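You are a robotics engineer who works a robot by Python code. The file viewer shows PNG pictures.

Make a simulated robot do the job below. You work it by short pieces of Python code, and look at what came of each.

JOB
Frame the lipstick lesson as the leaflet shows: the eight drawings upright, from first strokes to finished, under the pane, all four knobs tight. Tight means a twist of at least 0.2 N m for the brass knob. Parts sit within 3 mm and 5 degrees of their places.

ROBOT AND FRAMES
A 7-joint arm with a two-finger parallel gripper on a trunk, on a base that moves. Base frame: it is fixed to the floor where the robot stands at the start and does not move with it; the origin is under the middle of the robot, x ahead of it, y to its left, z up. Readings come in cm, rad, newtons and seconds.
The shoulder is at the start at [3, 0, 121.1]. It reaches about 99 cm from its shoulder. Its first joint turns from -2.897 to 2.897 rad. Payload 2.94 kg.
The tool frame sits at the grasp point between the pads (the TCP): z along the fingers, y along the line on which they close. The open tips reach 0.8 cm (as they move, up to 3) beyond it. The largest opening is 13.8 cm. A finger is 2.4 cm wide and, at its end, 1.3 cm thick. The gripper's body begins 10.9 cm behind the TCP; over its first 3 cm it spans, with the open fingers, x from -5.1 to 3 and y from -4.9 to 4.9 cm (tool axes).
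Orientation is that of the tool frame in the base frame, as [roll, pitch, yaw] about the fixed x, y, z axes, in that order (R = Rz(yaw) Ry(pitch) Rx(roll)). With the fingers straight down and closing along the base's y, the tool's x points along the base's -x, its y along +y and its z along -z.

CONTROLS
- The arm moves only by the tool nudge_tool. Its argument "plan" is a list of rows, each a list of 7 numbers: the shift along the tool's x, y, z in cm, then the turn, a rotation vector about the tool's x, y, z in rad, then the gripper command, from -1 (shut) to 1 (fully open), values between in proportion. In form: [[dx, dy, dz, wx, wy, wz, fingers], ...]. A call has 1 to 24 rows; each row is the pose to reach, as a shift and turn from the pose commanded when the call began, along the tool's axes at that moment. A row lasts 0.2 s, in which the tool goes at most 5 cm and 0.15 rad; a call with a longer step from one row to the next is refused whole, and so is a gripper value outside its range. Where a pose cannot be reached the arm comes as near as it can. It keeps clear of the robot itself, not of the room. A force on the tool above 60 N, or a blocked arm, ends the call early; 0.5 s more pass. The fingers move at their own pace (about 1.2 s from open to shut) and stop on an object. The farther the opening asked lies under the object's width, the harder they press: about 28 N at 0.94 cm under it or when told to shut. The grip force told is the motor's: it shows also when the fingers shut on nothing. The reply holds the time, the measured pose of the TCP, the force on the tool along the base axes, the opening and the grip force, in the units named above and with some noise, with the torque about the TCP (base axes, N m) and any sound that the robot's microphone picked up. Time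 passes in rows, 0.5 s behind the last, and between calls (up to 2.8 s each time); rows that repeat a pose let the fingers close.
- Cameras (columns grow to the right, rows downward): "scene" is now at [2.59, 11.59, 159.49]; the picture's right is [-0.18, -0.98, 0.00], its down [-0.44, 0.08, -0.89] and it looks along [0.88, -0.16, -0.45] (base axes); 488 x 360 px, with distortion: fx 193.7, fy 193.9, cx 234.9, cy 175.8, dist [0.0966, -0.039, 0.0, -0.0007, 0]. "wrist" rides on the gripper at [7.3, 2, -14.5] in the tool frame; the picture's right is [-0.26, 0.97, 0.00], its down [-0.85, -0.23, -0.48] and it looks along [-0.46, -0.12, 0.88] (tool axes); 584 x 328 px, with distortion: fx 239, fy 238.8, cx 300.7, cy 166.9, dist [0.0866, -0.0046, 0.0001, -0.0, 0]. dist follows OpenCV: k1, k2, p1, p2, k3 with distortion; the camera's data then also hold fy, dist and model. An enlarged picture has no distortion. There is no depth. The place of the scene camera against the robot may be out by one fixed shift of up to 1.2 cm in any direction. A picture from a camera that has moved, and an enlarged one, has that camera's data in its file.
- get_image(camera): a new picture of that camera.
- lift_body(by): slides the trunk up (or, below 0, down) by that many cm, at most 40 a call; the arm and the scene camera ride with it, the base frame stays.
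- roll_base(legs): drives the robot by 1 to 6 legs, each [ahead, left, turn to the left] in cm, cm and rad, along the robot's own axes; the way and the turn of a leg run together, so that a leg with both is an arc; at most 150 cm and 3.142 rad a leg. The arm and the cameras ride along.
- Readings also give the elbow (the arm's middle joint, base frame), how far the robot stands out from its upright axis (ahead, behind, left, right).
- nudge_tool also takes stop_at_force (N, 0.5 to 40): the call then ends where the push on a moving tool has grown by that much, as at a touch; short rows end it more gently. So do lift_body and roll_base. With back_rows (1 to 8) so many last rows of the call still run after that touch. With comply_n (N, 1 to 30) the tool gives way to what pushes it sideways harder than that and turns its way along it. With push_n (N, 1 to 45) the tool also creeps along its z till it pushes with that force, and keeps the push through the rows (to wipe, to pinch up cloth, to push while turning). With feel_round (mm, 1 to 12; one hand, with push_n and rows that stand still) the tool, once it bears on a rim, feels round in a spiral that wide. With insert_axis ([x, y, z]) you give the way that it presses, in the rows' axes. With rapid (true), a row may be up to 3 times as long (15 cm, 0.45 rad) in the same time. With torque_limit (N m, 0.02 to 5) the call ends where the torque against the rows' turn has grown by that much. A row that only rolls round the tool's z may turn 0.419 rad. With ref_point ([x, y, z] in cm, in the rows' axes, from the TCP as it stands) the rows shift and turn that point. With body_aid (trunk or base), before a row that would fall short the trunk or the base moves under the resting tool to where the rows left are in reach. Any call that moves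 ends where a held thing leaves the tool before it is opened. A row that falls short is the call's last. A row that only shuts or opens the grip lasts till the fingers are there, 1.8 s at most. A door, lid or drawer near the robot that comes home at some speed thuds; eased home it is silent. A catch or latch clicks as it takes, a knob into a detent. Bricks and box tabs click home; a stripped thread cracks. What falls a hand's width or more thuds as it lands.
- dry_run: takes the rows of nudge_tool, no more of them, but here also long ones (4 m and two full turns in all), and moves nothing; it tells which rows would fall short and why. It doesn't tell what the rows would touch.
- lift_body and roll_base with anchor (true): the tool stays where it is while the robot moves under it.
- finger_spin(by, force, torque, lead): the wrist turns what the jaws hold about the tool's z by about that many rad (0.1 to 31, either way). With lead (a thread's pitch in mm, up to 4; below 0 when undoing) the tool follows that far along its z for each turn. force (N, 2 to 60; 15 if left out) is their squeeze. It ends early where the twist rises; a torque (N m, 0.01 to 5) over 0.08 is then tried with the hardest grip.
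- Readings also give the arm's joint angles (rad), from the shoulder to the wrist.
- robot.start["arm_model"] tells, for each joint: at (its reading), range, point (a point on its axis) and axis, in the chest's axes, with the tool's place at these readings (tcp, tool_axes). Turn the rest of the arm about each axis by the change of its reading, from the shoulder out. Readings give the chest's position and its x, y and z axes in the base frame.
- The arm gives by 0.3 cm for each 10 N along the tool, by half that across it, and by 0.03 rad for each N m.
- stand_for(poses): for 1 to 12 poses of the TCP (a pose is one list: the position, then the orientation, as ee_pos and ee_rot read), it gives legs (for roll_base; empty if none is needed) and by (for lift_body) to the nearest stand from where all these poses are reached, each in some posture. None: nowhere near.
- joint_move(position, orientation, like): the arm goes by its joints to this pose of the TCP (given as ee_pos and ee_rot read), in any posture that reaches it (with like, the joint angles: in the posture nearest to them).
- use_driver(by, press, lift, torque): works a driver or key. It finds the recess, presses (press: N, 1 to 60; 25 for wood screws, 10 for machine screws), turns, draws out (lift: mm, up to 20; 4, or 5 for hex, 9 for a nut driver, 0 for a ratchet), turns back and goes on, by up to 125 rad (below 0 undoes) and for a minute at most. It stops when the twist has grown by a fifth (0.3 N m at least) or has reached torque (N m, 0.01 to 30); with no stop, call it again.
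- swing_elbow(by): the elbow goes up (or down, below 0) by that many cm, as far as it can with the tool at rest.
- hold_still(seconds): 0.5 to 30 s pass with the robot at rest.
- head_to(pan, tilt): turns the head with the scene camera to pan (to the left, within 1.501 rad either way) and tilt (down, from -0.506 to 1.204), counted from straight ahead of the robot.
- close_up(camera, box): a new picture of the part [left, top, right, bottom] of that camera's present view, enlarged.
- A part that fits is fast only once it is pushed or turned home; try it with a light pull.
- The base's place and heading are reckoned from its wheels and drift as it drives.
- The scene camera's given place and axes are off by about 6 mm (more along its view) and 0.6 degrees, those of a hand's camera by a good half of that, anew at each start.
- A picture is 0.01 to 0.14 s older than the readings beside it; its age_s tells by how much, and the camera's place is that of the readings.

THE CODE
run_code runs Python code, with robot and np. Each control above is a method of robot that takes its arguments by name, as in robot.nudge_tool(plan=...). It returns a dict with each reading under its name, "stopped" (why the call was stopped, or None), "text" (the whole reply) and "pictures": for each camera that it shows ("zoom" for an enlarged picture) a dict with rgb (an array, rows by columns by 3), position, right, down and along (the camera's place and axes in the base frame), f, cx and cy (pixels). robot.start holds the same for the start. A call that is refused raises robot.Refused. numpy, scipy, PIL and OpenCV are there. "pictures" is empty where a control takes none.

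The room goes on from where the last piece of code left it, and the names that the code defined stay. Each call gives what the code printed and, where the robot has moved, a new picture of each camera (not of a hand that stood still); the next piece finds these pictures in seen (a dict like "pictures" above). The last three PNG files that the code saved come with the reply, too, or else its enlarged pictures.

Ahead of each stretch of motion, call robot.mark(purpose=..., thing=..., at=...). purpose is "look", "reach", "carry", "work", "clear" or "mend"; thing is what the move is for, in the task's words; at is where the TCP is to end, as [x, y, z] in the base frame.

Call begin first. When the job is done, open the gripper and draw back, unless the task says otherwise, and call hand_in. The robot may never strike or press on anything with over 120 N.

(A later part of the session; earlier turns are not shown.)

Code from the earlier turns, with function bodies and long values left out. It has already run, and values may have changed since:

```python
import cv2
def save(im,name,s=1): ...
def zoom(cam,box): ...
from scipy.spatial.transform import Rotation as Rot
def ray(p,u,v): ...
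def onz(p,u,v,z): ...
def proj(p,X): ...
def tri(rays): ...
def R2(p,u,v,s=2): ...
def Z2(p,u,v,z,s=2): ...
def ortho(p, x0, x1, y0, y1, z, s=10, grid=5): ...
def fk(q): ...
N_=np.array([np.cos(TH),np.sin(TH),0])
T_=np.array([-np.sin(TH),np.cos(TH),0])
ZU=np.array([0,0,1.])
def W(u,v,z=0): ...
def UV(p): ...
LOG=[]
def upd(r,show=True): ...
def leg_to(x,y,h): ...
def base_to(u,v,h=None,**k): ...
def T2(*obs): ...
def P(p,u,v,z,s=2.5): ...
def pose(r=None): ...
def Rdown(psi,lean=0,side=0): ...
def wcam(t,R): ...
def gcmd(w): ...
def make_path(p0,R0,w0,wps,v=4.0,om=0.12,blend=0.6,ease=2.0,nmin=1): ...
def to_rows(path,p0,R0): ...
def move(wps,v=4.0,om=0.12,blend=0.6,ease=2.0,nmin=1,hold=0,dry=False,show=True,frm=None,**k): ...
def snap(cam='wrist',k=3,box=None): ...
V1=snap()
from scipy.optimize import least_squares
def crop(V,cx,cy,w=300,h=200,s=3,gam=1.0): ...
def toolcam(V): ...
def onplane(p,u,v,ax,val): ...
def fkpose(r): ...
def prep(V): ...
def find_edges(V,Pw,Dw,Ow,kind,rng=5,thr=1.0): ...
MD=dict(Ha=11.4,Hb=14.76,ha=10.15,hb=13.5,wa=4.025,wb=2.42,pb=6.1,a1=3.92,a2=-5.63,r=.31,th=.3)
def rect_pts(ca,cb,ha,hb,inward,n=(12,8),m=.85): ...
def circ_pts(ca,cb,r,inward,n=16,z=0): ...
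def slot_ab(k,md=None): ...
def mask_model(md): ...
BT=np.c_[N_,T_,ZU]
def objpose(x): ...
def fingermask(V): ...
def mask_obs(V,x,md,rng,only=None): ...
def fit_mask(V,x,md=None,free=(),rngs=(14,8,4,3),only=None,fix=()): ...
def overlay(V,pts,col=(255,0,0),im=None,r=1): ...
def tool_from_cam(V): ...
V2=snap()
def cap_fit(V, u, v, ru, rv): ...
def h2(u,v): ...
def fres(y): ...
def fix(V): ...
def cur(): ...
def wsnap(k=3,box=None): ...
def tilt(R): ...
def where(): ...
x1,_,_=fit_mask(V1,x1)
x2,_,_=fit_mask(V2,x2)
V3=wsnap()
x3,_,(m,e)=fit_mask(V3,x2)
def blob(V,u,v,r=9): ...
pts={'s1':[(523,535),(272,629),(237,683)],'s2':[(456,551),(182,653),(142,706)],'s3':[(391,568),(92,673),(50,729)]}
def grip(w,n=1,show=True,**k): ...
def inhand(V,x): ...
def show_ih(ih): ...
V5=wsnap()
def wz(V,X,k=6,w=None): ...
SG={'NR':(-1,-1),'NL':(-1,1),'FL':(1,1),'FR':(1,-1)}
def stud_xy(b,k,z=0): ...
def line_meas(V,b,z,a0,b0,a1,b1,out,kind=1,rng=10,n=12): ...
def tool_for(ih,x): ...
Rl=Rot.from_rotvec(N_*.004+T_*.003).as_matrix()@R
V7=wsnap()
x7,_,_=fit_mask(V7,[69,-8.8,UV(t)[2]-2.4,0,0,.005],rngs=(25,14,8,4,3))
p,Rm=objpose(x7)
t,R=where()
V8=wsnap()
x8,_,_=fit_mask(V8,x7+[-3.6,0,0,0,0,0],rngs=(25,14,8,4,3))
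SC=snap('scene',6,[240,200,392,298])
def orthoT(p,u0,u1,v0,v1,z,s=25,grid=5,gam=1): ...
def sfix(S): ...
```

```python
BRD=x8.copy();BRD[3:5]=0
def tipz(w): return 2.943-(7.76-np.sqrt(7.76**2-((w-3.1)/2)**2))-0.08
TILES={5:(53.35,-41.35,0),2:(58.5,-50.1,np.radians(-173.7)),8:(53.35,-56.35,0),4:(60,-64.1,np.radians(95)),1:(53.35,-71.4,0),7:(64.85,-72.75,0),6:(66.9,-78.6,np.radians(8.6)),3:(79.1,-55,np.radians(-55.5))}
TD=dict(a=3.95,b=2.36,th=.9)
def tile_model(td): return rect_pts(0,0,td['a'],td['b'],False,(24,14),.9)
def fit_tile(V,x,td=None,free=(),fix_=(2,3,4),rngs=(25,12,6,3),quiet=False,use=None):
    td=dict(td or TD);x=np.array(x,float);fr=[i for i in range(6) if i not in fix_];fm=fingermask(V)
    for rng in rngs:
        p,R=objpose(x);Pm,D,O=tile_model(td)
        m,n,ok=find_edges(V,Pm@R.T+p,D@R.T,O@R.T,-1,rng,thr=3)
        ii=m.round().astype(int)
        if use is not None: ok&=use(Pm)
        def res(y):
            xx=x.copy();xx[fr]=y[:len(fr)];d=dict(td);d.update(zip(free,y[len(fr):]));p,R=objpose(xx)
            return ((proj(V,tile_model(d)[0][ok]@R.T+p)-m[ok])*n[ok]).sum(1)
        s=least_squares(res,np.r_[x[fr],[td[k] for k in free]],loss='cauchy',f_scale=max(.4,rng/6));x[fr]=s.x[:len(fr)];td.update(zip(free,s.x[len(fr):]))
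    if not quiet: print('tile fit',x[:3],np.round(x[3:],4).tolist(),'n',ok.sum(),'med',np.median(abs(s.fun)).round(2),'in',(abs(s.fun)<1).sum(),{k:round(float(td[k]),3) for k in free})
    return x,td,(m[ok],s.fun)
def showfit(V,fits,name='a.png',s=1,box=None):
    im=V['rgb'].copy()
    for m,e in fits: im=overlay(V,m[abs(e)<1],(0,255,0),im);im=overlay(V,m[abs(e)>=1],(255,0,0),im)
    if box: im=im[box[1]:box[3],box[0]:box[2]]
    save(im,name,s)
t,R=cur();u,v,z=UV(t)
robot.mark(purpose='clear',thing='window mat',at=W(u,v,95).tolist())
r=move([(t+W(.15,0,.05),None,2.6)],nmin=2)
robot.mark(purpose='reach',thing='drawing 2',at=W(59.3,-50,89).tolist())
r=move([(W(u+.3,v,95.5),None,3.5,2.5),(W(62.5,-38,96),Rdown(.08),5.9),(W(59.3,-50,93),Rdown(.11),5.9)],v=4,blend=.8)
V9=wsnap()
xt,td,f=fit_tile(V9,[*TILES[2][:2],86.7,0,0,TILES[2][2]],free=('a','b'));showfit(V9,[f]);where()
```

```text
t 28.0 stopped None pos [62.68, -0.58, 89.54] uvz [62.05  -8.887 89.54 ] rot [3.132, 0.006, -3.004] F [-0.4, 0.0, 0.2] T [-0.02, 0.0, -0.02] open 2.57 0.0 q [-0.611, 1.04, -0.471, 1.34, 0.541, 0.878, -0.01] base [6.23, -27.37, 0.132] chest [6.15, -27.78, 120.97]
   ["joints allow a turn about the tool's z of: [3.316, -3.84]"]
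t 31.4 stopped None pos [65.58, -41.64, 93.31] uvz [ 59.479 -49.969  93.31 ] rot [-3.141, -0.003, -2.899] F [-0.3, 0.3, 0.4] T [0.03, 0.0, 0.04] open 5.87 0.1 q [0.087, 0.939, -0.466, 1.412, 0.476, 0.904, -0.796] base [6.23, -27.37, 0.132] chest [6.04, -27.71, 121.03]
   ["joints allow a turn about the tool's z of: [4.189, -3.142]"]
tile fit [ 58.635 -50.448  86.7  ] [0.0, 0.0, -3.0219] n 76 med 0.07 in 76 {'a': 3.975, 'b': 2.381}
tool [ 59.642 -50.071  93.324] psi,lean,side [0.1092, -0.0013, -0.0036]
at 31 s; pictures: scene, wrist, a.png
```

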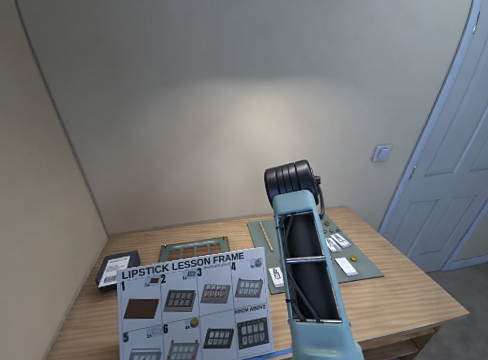

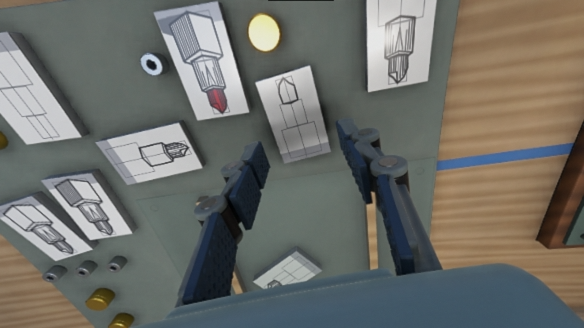

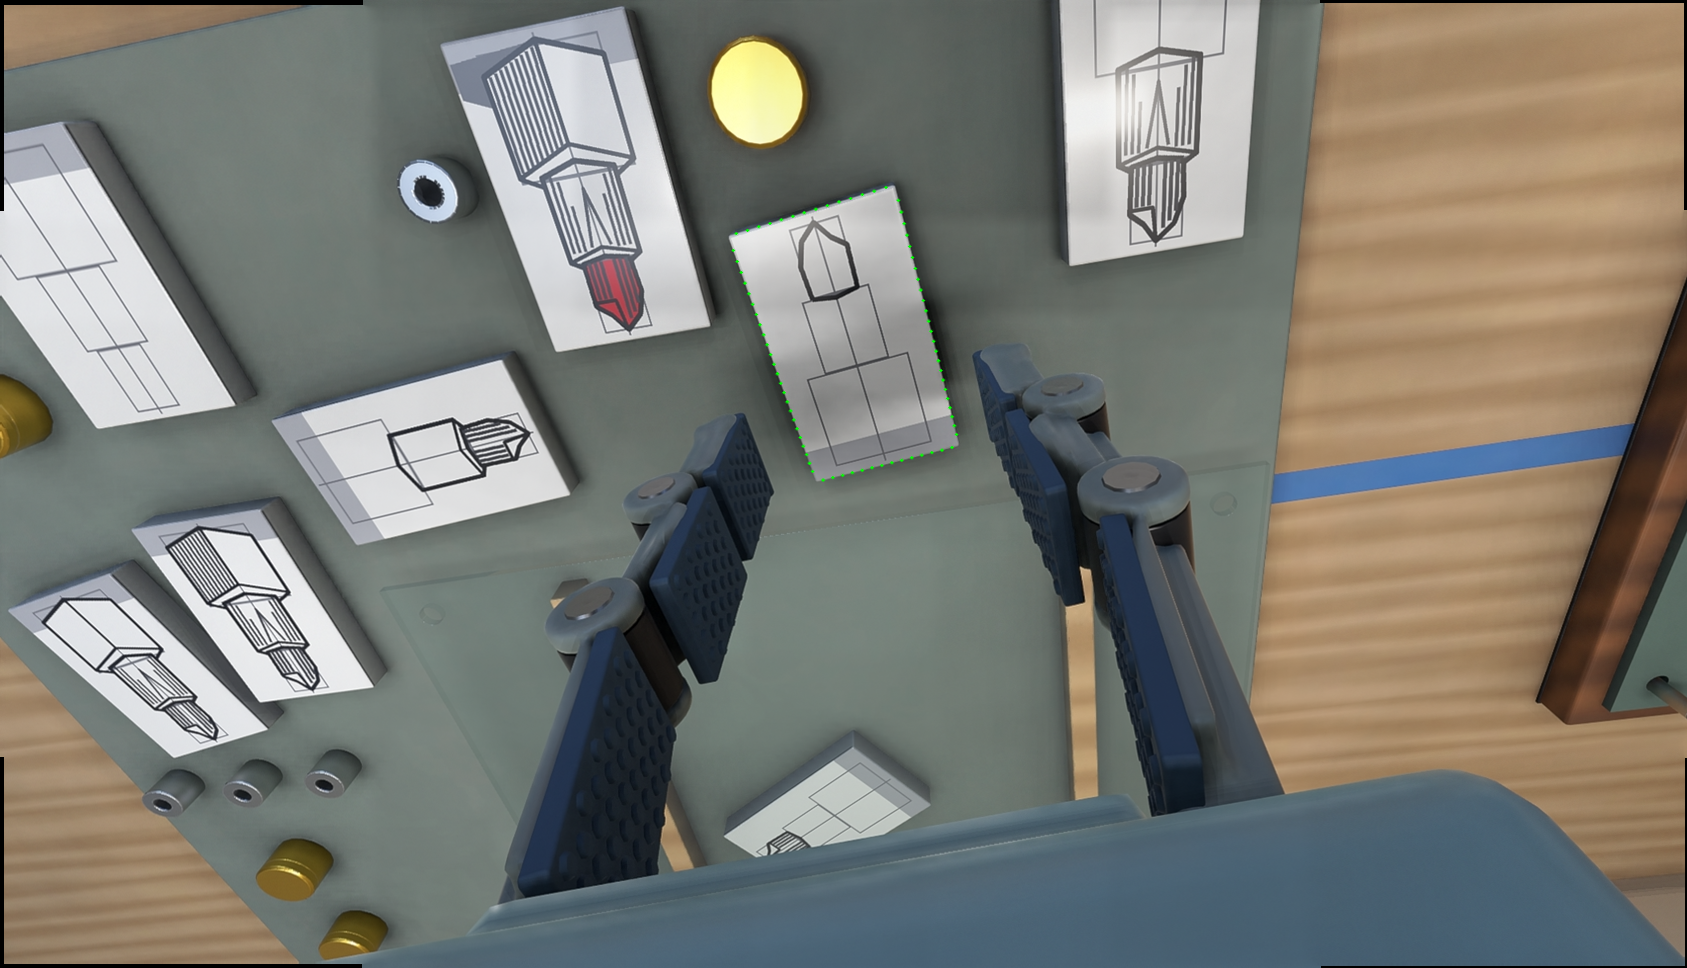

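```python
def anchor(V,xfit,xref):
    p,R=objpose(xfit);q,Q=objpose(xref);D=Q@R.T;A=dict(V)
    A.update(position=q+D@(V['position']-p),right=D@V['right'],down=D@V['down'],along=D@V['along']);return A
xref=np.array([73.1,-53.09,87.85,0,0,.0055])
A1,A2,A3=[anchor(V,x,xref) for V,x in ((V1,x1),(V2,x2),(V3,x3))]
def corners(x,td,dz=0):
    p,R=objpose(x);return np.array([p+R@np.array([sa*td['a'],sb*td['b'],dz]) for sa,sb in ((1,1),(1,-1),(-1,-1),(-1,1))])
cs=[]
for A in (A1,A2):
    x,td,_=fit_tile(A,[65.1,-73.4,86.7,0,0,0.005],free=('a','b'));cs.append(proj(A,corners(x,td)))
C=np.array([UV(tri([ray(A1,*a),ray(A2,*b)])[0]) for a,b in zip(*cs)]);print(C, np.linalg.norm(C-np.roll(C,1,0),axis=1))
for k,o in pts.items():
    b=[blob(V,*uv,r) for V,uv,r in zip((V1,V2,V3),o,(7,11,12))]
    X,e=tri([ray(A,*q) for A,q in zip((A1,A2,A3),b)]);print(k,UV(X),np.round(e,3))
def height(V,top,bot,z):
    X=onz(V,*top,z);Y,e=tri([(X,ZU),ray(V,*bot)]);return X[2]-Y[2],e[0]
print('tile th',height(A3,(268,536),(290,521),86.65),height(A3,(152,611),(175,594),86.65))
for z in (87.2,87.4,87.6): print(z,np.linalg.norm(onz(V9,433,613,z)-onz(V9,1223,503,z)))
save(np.vstack([crop(V3,200,600,400,260,3),crop(V3,220,810,400,260,3)]),'a.png')
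save(np.vstack([crop(V5,120,620,240,160,4),crop(V9,1210,500,240,160,4)]),'b.png')
```

```text
tile fit [ 64.874 -73.196  86.7  ] [0.0, 0.0, 0.0066] n 76 med 0.04 in 76 {'a': 3.964, 'b': 2.368}
tile fit [ 64.86  -73.299  86.7  ] [0.0, 0.0, 0.0073] n 70 med 0.07 in 70 {'a': 3.976, 'b': 2.382}
[[ 68.756 -70.68   86.918]
 [ 68.783 -75.368  86.939]
 [ 60.922 -75.418  86.944]
 [ 60.888 -70.727  86.929]] [7.868 4.688 7.862 4.691]
s1 [ 73.211 -74.954  87.155] [0.005 0.003 0.002]
s2 [ 73.239 -78.611  87.143] [0.003 0.002 0.001]
s3 [ 73.257 -82.248  87.148] [0.004 0.001 0.003]
tile th (np.float64(0.8905930652991856), 0.01327102245307368) (np.float64(0.8647629892782902), 0.004806801755468189)
87.2 27.13435159006969
87.4 26.871615551311145
87.6 26.608879512552612
at 31 s; pictures: a.png, b.png
```

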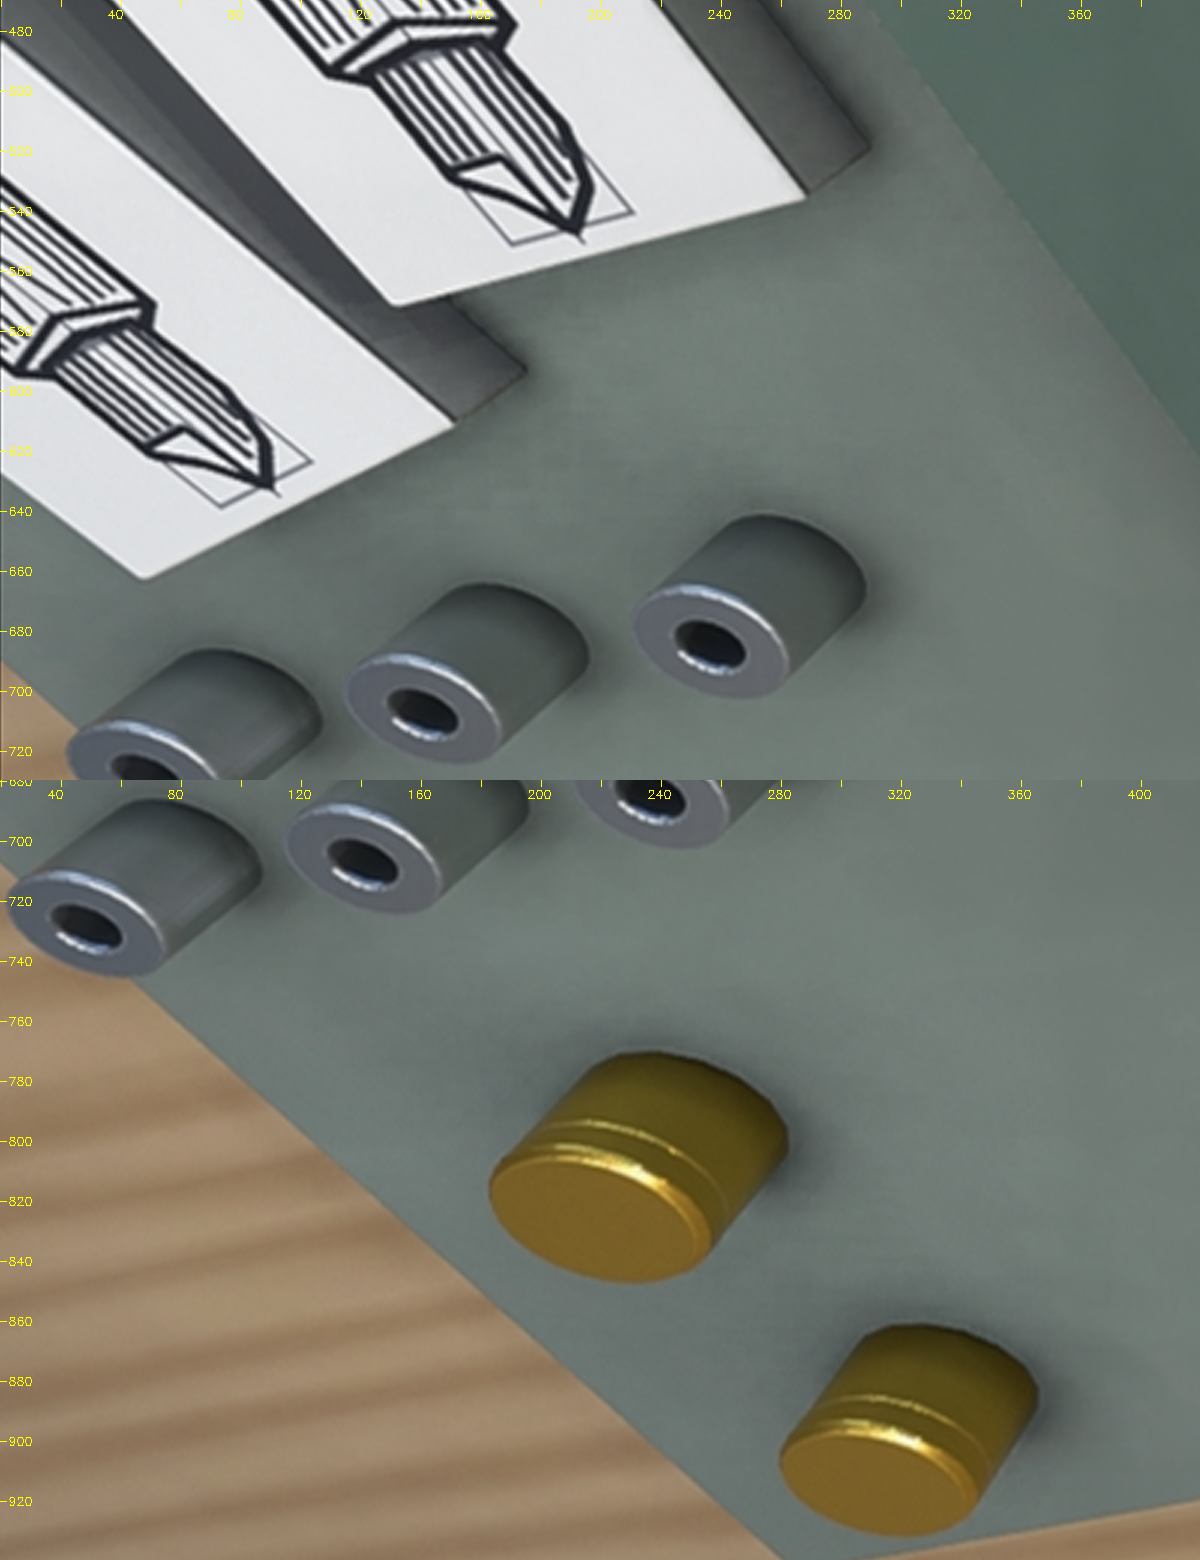

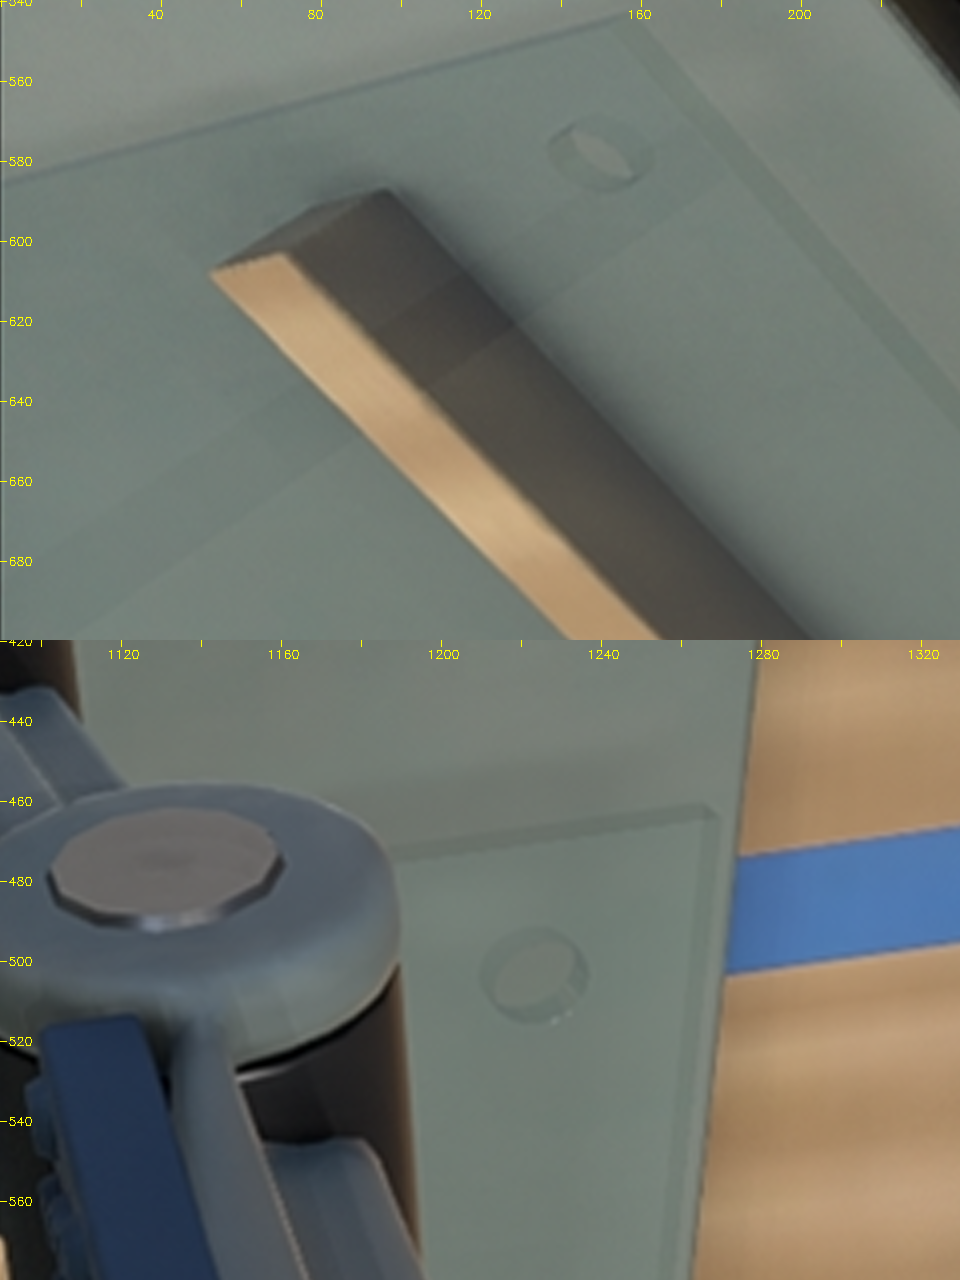

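```python
TD.update(a=3.933,b=2.345)
def wrap(a): return (a+np.pi)%(2*np.pi)-np.pi
def arc(p0,p1,psi0,psi1,n=4,w=None,lean=(0,0)):
    return [(p0+(p1-p0)*(i+1)/n,Rdown(psi0+(psi1-psi0)*(i+1)/n,*lean),w) for i in range(n)]
xt,_,f=fit_tile(V9,xt,fix_=(3,4))
p,Rt=objpose(xt);psi=wrap(xt[5]+np.pi)
g=p-Rt[:,0]*0.8+[0,0,tipz(4.69)-.47]
r=move([(g+[0,0,1.5],Rdown(psi),5.7,1.5),(g,None,5.7,.8)],stop_at_force=5,ease=1.5)
r=grip(4.0)
V=wsnap(box=[190,20,400,220]);xh,_,f=fit_tile(V,xt,fix_=(3,4));ih=inhand(V,xh);print(ih[0]);showfit(V,[f]);t,R=where()
```

```text
tile fit [ 58.56  -50.428  86.961] [0.0, 0.0, -3.0219] n 76 med 0.21 in 76 {}
t 33.8 stopped stopped in row 6: the force on the tool changed by as much as was asked; the commanded pose now lies on the row's line, as far along as the tool got pos [65.46, -42.07, 89.75] uvz [ 59.303 -50.379  89.75 ] rot [-3.139, 0.003, -2.884] F [-0.8, 0.5, 0.1] T [0.05, -0.04, -0.05] open 5.66 0.0 q [0.113, 0.991, -0.431, 1.417, 0.489, 0.834, -0.827] base [6.23, -27.37, 0.132] chest [6.03, -27.7, 121.02]
   ["joints allow a turn about the tool's z of: [4.189, -3.142]", "stopped in row 6: the force on the tool changed by as much as was asked; the commanded pose now lies on the row's line, as far along as the tool got"]
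t 34.6 stopped None pos [65.46, -42.05, 89.79] uvz [ 59.306 -50.359  89.79 ] rot [-3.141, 0.003, -2.884] F [0.5, 0.5, 0.6] T [0.03, -0.01, -0.03] open 3.97 0.1 q [0.113, 0.991, -0.429, 1.417, 0.489, 0.836, -0.827] base [6.23, -27.37, 0.132] chest [6.03, -27.7, 121.03]
   ['mean force: [0.18, 0.05, 0.9]', "joints allow a turn about the tool's z of: [4.189, -3.142]"]
tile fit [ 59.238 -50.516  86.871] [0.0, 0.0, -3.0556] n 30 med 0.45 in 22 {}
[ 0.102 -0.233  2.907]
tool [ 59.297 -50.259  89.777] psi,lean,side [0.1251, 0.0043, -0.0044]
at 35 s; pictures: scene, wrist, a.png
```

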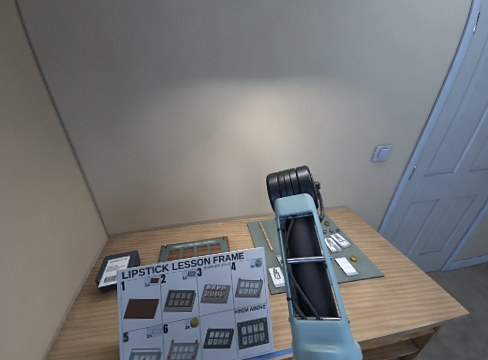

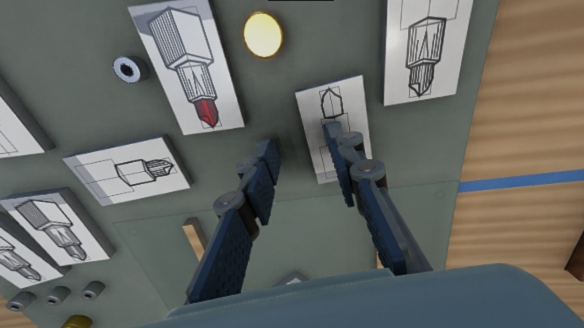

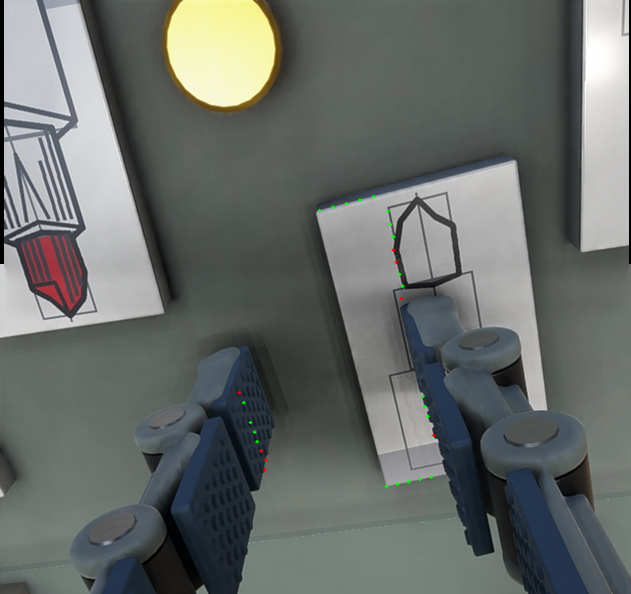

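```python
V10=wsnap()
for V in (V9,V10):
    for k in (8,4):
        fit_tile(V,[TILES[k][0],TILES[k][1]-.4,86.95,0,0,TILES[k][2]],fix_=(3,4))
cs=np.array([UV(onz(V10,*a,86.95)) for a in [(853,273),(1052,218),(921,546)]]);print(cs)
c=(cs[1]+cs[2])/2;d=cs[0]-cs[2]
xt2,_,f=fit_tile(V10,[c[0],c[1],86.95,0,0,np.arctan2(d[1],d[0])],fix_=(3,4));showfit(V10,[f])
print(inhand(V10,xt2)[0], inhand(V9,xt)[0])
z=zoom('wrist',[240,105,370,178]);save(np.clip((z['rgb']/255.)**.7*255,0,255).astype(np.uint8),'b.png',2)
print(LOG[-2]['text'])
```

```text
tile fit [ 53.378 -56.728  86.948] [0.0, 0.0, 0.0073] n 75 med 0.15 in 75 {}
tile fit [ 59.976 -64.396  86.985] [0.0, 0.0, 1.6642] n 76 med 0.07 in 76 {}
tile fit [ 53.281 -56.658  86.917] [0.0, 0.0, 0.0071] n 70 med 0.23 in 70 {}
tile fit [ 59.877 -64.32   86.961] [0.0, 0.0, 1.6646] n 76 med 0.06 in 76 {}
[[ 55.428 -50.075  86.95 ]
 [ 54.868 -45.491  86.95 ]
 [ 63.102 -49.322  86.95 ]]
tile fit [ 58.929 -47.418  86.936] [0.0, 0.0, -3.0383] n 64 med 0.09 in 64 {}
[0.022 2.879 2.827] [ 1.104 -0.215  6.366]
time_s: 33.8
ee_pos: [65.46, -42.07, 89.75]
ee_rot: [-3.139, 0.003, -2.884]
ft_force: [-0.8, 0.5, 0.1]
ft_torque: [0.05, -0.04, -0.05]
opening: 5.66
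gripper_force: 0.0
joint angles: [0.113, 0.991, -0.431, 1.417, 0.489, 0.834, -0.827]
elbow: [40.92, -28.01, 138.14]
joints allow a turn about the tool's z of: [4.189, -3.142]
trunk travel left (down, up): [-43.0, 2.4]
robot x, y, heading: [6.23, -27.37, 0.132]
stands out: [62.3, 28.3, 28.3, 28.3]
chest position: [6.03, -27.7, 121.02]
chest axes: [[0.9913, 0.1316, 0.0001], [-0.1316, 0.9913, -0.0001], [-0.0001, 0.0, 1.0]]
head pan, tilt: [-0.178, 0.468]
stopped in row 6: the force on the tool changed by as much as was asked; the commanded pose now lies on the row's line, as far along as the tool got
at 35 s; pictures: a.png, b.png
```

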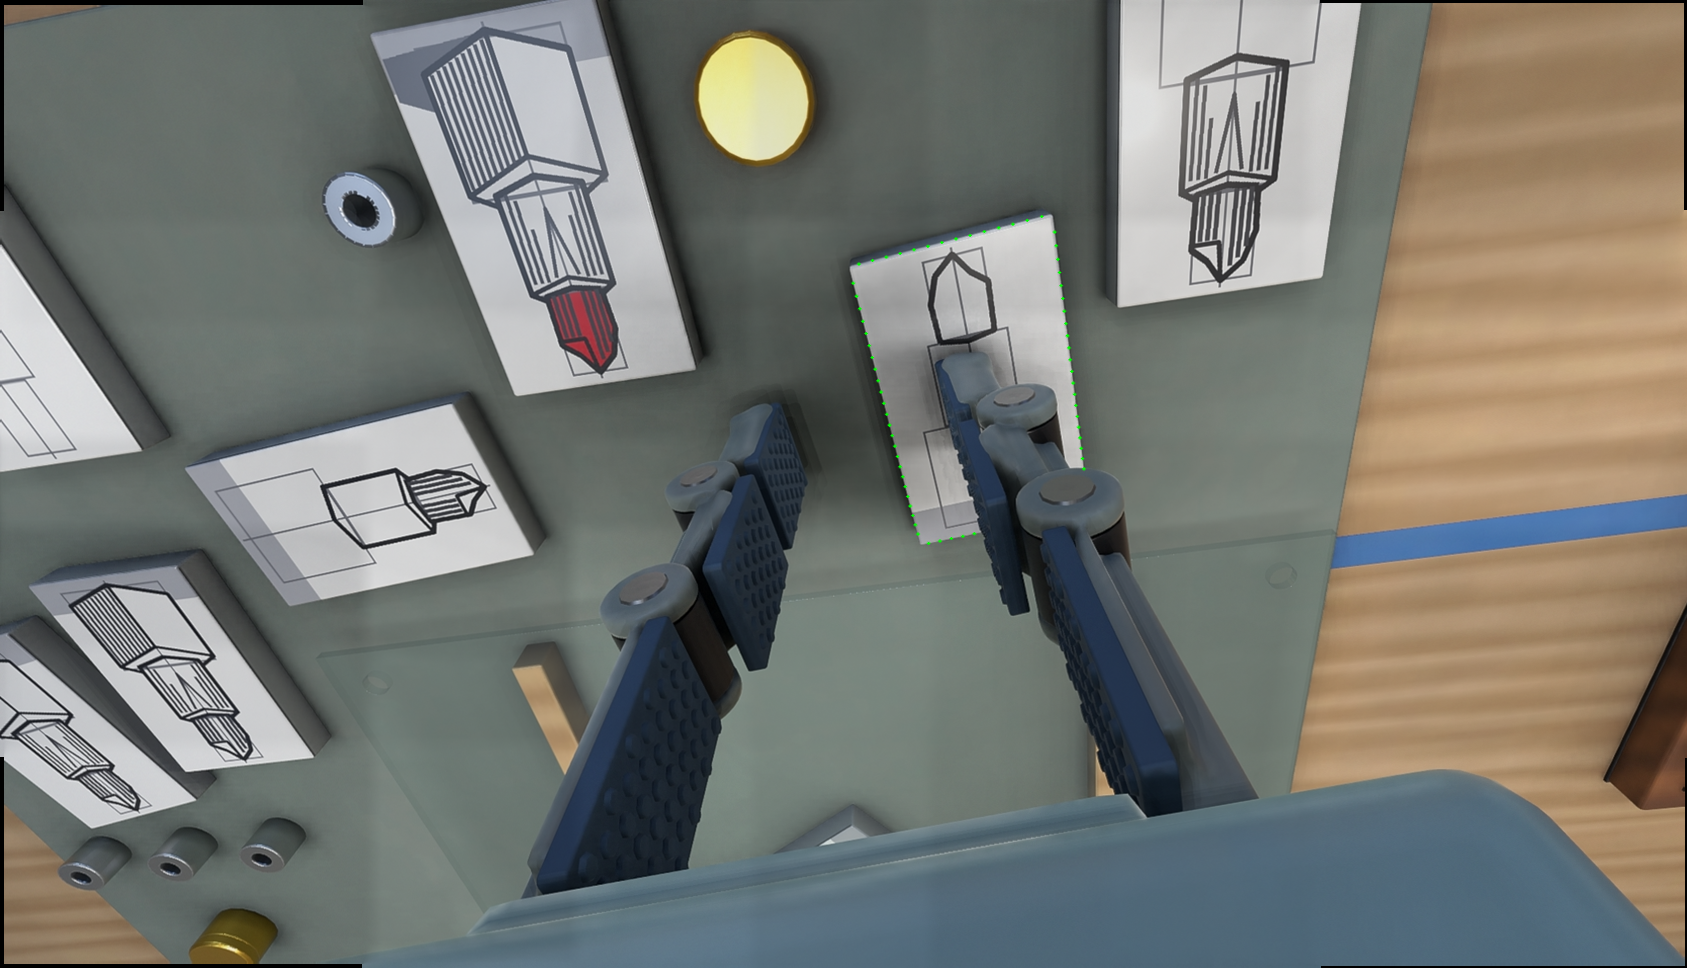

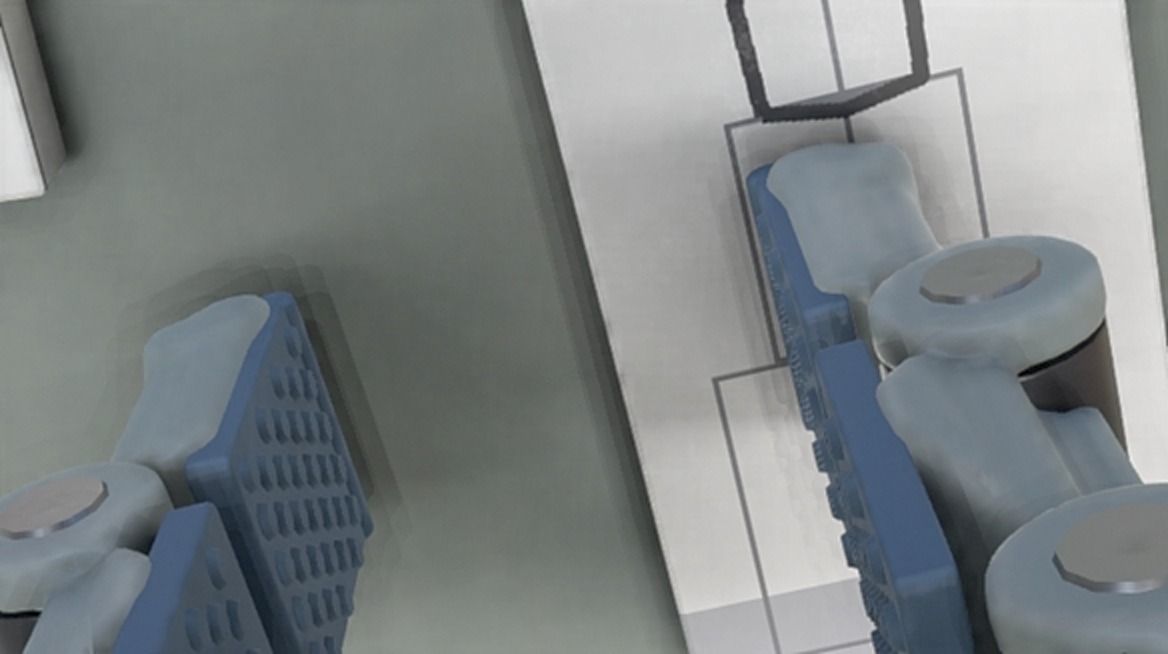

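```python
p,Rt=objpose(xt2);psi=wrap(xt2[5]+np.pi)
g=p-Rt[:,0]*0.75+[0,0,tipz(4.69)-.47]
t,R=cur()
robot.mark(purpose='mend',thing='drawing 2',at=g.tolist())
r=move([(t+[0,0,1.4],None,4.4,1.2),(g+[0,0,1.9],Rdown(psi),6.0,1.0),(g+[0,0,1.2],None,6.0,.6)],blend=.4)
V=wsnap(box=[190,20,400,220]);xh,_,f=fit_tile(V,xt2,fix_=(3,4));ih=inhand(V,xh);print(ih[0]);t,R=where()
if abs(ih[0][1])<.3 and (abs(f[1])<1).sum()>50:
    p,Rt=objpose(xh);g=p-Rt[:,0]*0.75+[0,0,tipz(4.69)-.47]
    r=move([(g,Rdown(psi),6.0,.6)],stop_at_force=5,ease=1)
    V=wsnap(box=[190,20,400,220]);xh,_,f=fit_tile(V,xt2,fix_=(3,4));ih=inhand(V,xh);print(ih[0])
showfit(V,[f])
```

```text
t 36.8 stopped None pos [65.28, -39.13, 90.6] uvz [ 59.515 -47.441  90.6  ] rot [3.136, -0.002, -2.909] F [0.0, -0.2, 0.4] T [0.02, 0.03, 0.01] open 5.98 0.0 q [0.061, 0.965, -0.431, 1.449, 0.487, 0.84, -0.759] base [6.23, -27.37, 0.132] chest [6.04, -27.7, 121.03]
   ["joints allow a turn about the tool's z of: [4.189, -3.142]"]
tile fit [ 59.057 -47.431  86.928] [0.0, 0.0, -3.0387] n 76 med 0.23 in 76 {}
[0.6   0.013 3.544]
tool [ 59.662 -47.401  90.471] psi,lean,side [0.0999, -0.0018, 0.0048]
t 38.0 stopped None pos [65.46, -38.78, 89.38] uvz [ 59.739 -47.118  89.38 ] rot [-3.142, 0.003, -2.902] F [-0.7, 0.3, -0.2] T [0.01, -0.08, 0.04] open 5.98 0.0 q [0.061, 0.983, -0.422, 1.449, 0.489, 0.813, -0.763] base [6.23, -27.37, 0.132] chest [6.05, -27.7, 121.03]
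   ["joints allow a turn about the tool's z of: [4.189, -3.142]"]
tile fit [ 59.08 -47.47  86.92] [0.0, 0.0, -3.0396] n 76 med 0.24 in 76 {}
[ 0.753 -0.091  2.412]
at 38 s; pictures: scene, wrist, a.png
```

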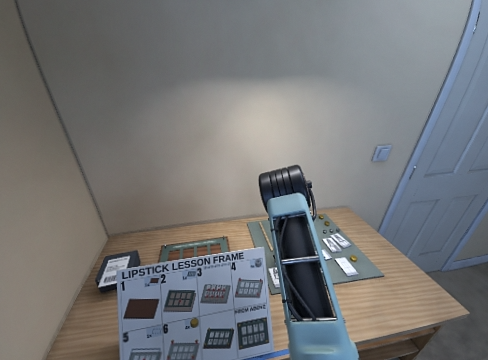

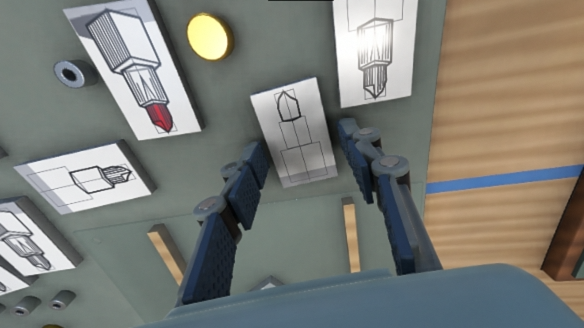

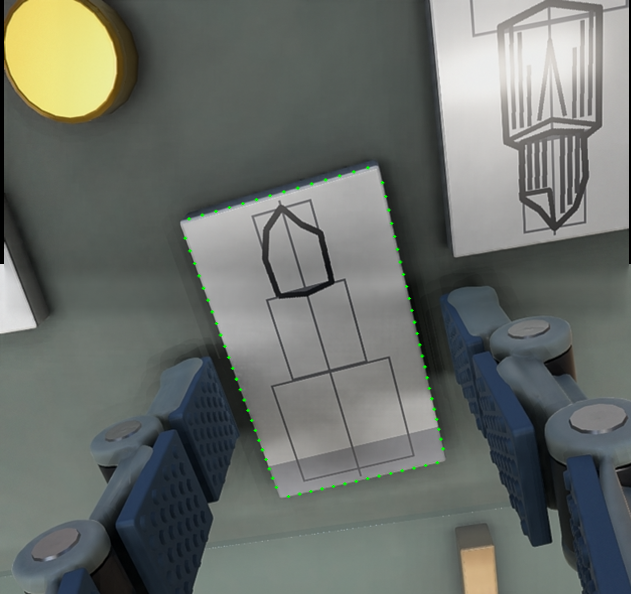

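```python
def slot_pose(k,b,dz=0):
    p,R=objpose([b[0],b[1],b[2],0,0,b[5]]);a,bb=slot_ab(k)
    q=UV(p+R@np.array([a,bb,0]));return np.array([q[0],q[1],q[2]+.5+dz,0,0,b[5]])
def xof(t,R,ih):
    return np.r_[UV(t+R@ih[0]),Rot.from_matrix(BT.T@R@ih[1]).as_euler('xyz')]
TBOX=[170,10,420,260]
r=grip(4.0)
V=wsnap(box=TBOX);xh,_,f=fit_tile(V,xh,fix_=(3,4));IH=inhand(V,xh);print(IH[0]);t,R=cur()
p1,R1=tool_for(IH,slot_pose(2,BRD,1.1));print(UV(p1),tilt(R1))
psi0=tilt(R)[0];psi1=tilt(R1)[0]%(2*np.pi)
a=t+W(.5,0,4.5);b=p1+[0,0,3.6]
wp=[(t+[0,0,2],None,None,1.8)]+arc(a,b,psi0,psi1,6)+[(p1,R1,None,1.8)]
r=move(wp,om=.14,dry=True)
```

```text
t 38.8 stopped None pos [65.49, -38.81, 89.41] uvz [ 59.765 -47.152  89.41 ] rot [-3.142, 0.003, -2.902] F [-0.3, -1.2, -0.6] T [0.01, -0.02, 0.02] open 4.78 20.5 q [0.063, 0.983, -0.422, 1.449, 0.489, 0.813, -0.763] base [6.23, -27.37, 0.132] chest [6.04, -27.71, 121.03]
   ['mean force: [0.22, -0.02, 0.21]', "joints allow a turn about the tool's z of: [4.189, -3.142]"]
tile fit [ 59.064 -47.396  86.912] [0.0, 0.0, -3.0354] n 76 med 0.21 in 76 {}
[0.782 0.017 2.442]
[68.884 -5.732 91.174] [-3.14  -0.002  0.002]
27 rows; every row is in reach
at 39 s; pictures: scene, wrist, 300_zoom.png, 301_zoom.png, 302_zoom.png
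```

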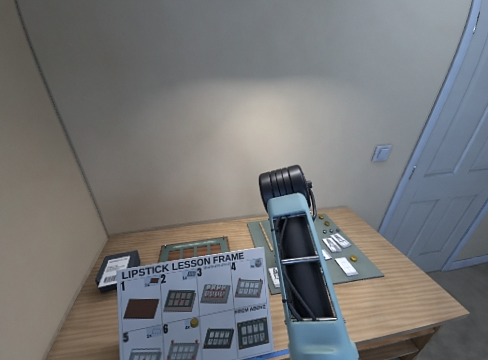

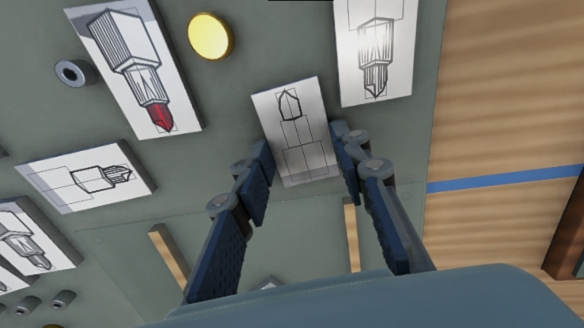

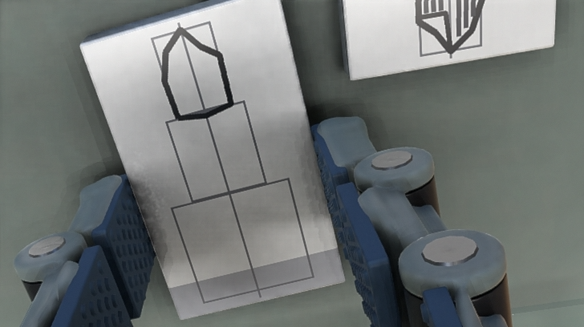

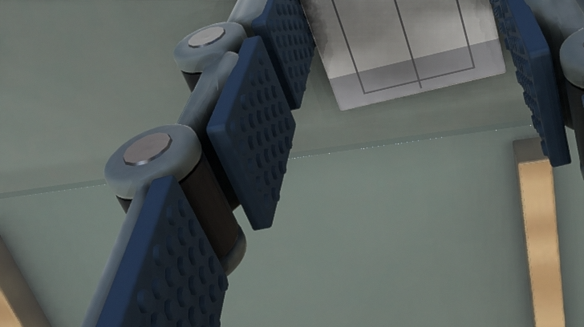

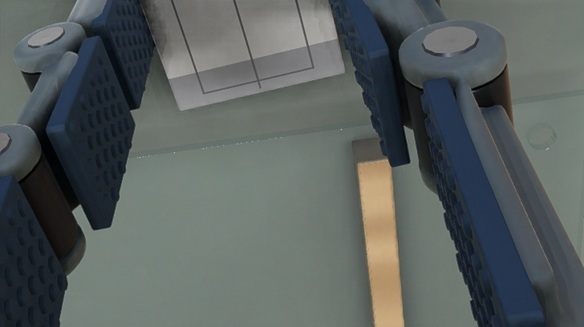

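```python
robot.mark(purpose='carry',thing='drawing 2',at=(p1-[0,0,1.1]).tolist())
d=psi1-psi0
wp=[(t+[0,0,1.5],None,None,1.5),(a,Rdown(psi0+d*.1),None)]+arc(a,b,psi0+d*.1,psi0+d*.92,6)+[(p1,R1,None,1.8)]
r=move(wp,om=.146)
V=wsnap();t,R=where();print(r['elbow'])
xh,_,f=fit_tile(V,xof(t,R,IH),fix_=(3,4));print(inhand(V,xh)[0])
xb,_,fb=fit_mask(V,BRD,rngs=(25,14,8,4,3));showfit(V,[f,fb])
print('offset',xh-slot_pose(2,xb))
```

```text
t 44.0 stopped None pos [69.02, 3.58, 91.15] uvz [68.885 -5.604 91.15 ] rot [-3.137, 0.002, 0.133] F [-0.4, 0.3, 0.0] T [0.02, 0.03, 0.02] open 4.78 20.8 q [-0.253, 1.203, 0.22, 0.846, -0.225, 1.112, -2.707] base [6.23, -27.37, 0.132] chest [6.05, -27.7, 121.07]
   ["joints allow a turn about the tool's z of: [6.109, -0.349]"]
tool [68.964 -5.663 91.125] psi,lean,side [3.1409, -0.0007, 0.005]
[41.15, -13.58, 130.54]
tile fit [69.737 -5.678 88.673] [0.0028, -0.0008, 0.0026] n 74 med 0.22 in 72 {}
[0.775 0.027 2.452]
mask fit [66.103 -8.788 87.025] [0.0013, -0.0004, 0.0037] n 339 med 0.21 {}
offset [-0.287  0.042  1.147  0.003 -0.001 -0.001]
at 44 s; pictures: scene, wrist, a.png
```

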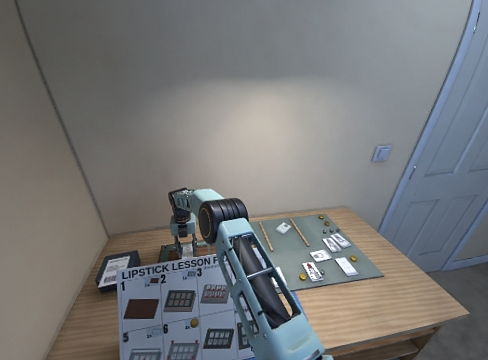

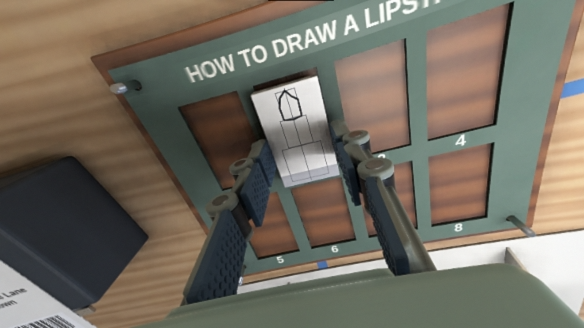

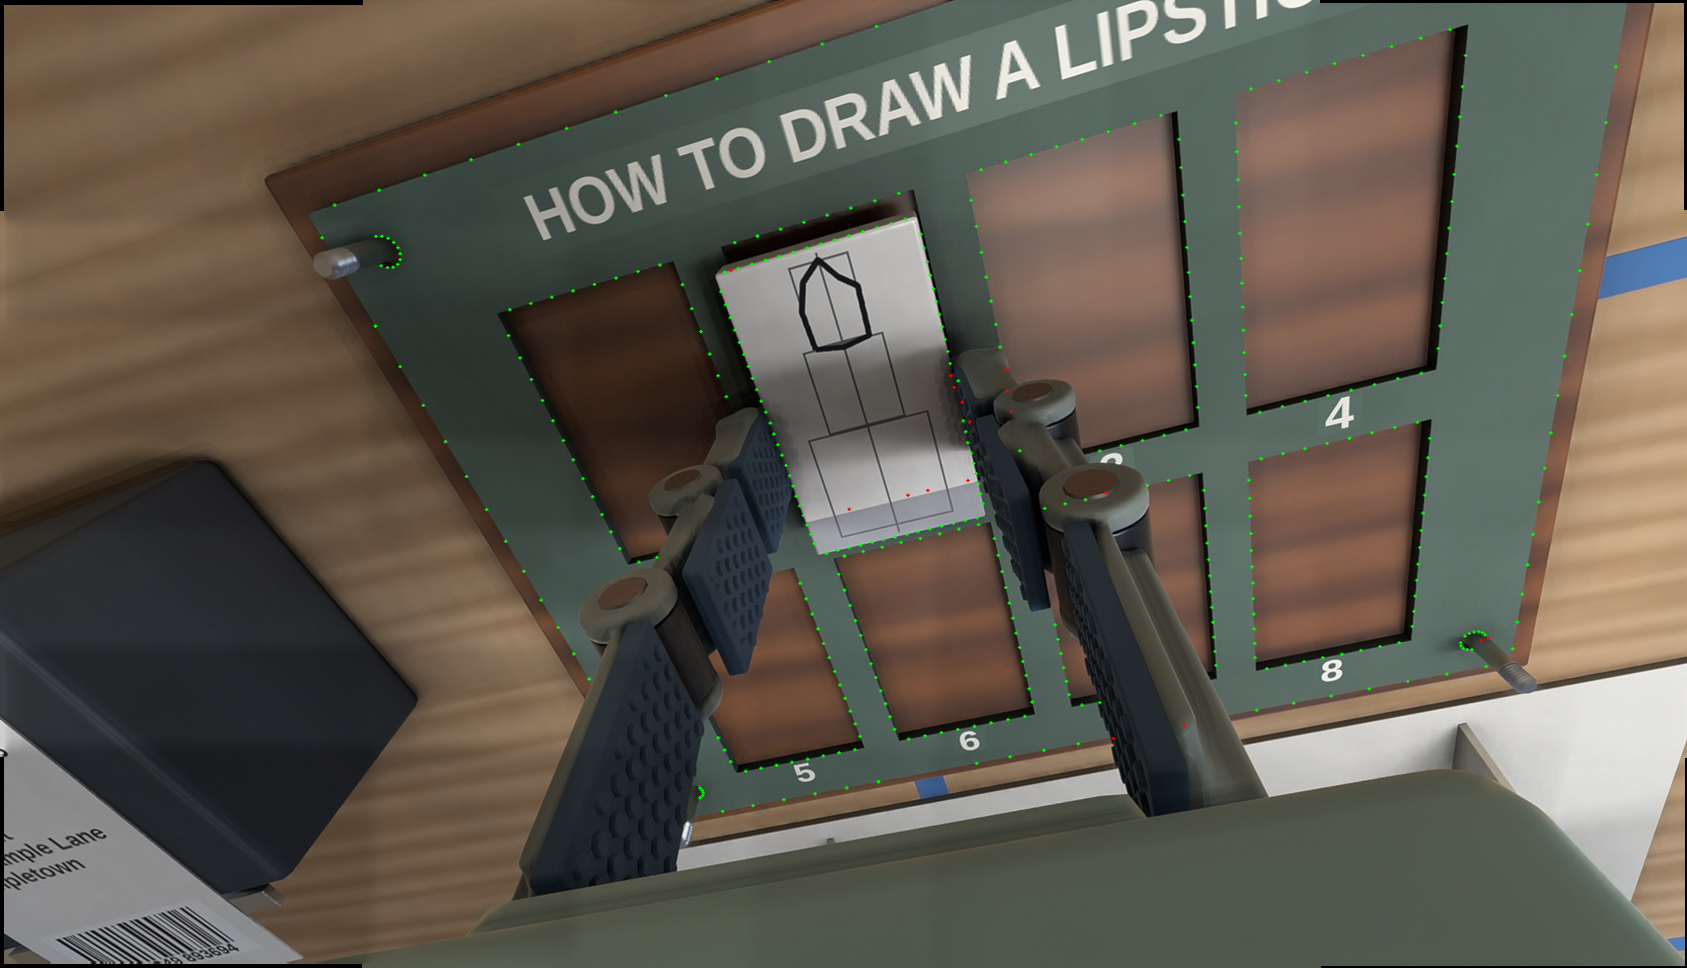

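```python
def tile_vs_slot(k,xb0,show=None,ih=None):
    global IH
    V=wsnap();t,R=V['tool']
    xh,_,f=fit_tile(V,xof(t,R,IH),fix_=(3,4),rngs=(10,6,3),quiet=True);IH=inhand(V,xh)
    occ=set(PLACED)|{k}
    xb,_,fb=fit_mask(V,xb0,rngs=(25,14,8,4,3),only=lambda tag,kind,Pm:~np.isin(tag,list(occ)))
    off=xh-slot_pose(k,xb);off[5]=wrap(off[5]);print('offset',off.round(4).tolist(),'tile in',(abs(f[1])<1).sum(),'ih',IH[0])
    showfit(V,[f,fb],s=.7);return V,xh,xb,off
def corr(V,xh,xb,k,dz):
    t,R=V['tool'];tg=slot_pose(k,xb,dz);D=Rot.from_rotvec([0,0,wrap(tg[5]-xh[5])]).as_matrix();c=W(*xh[:3])
    return W(*tg[:3])+D@(t-c),D@R
PLACED=[]
p,R=corr(V,xh,xb,2,.52)
r=move([(p+[0,0,.25],R,None,.4),(p,None,None,.3)],blend=.3,ease=1)
V,xh,xb,off=tile_vs_slot(2,xb)
```

```text
t 45.1 stopped None pos [69.21, 3.51, 90.5] uvz [69.064 -5.699 90.5  ] rot [-3.137, 0.002, 0.133] F [-0.2, -1.0, 0.6] T [0.04, 0.01, 0.02] open 4.78 20.5 q [-0.253, 1.22, 0.22, 0.831, -0.227, 1.11, -2.71] base [6.23, -27.37, 0.132] chest [6.04, -27.7, 121.07]
   ["joints allow a turn about the tool's z of: [6.109, -0.349]"]
mask fit [66.333 -8.748 86.952] [0.0029, -0.0018, 0.0021] n 320 med 0.21 {}
offset [-0.1397, -0.026, 0.4814, 0.0045, -0.0018, -0.0006] tile in 71 ih [0.777 0.027 2.449]
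at 45 s; pictures: scene, wrist, a.png
```

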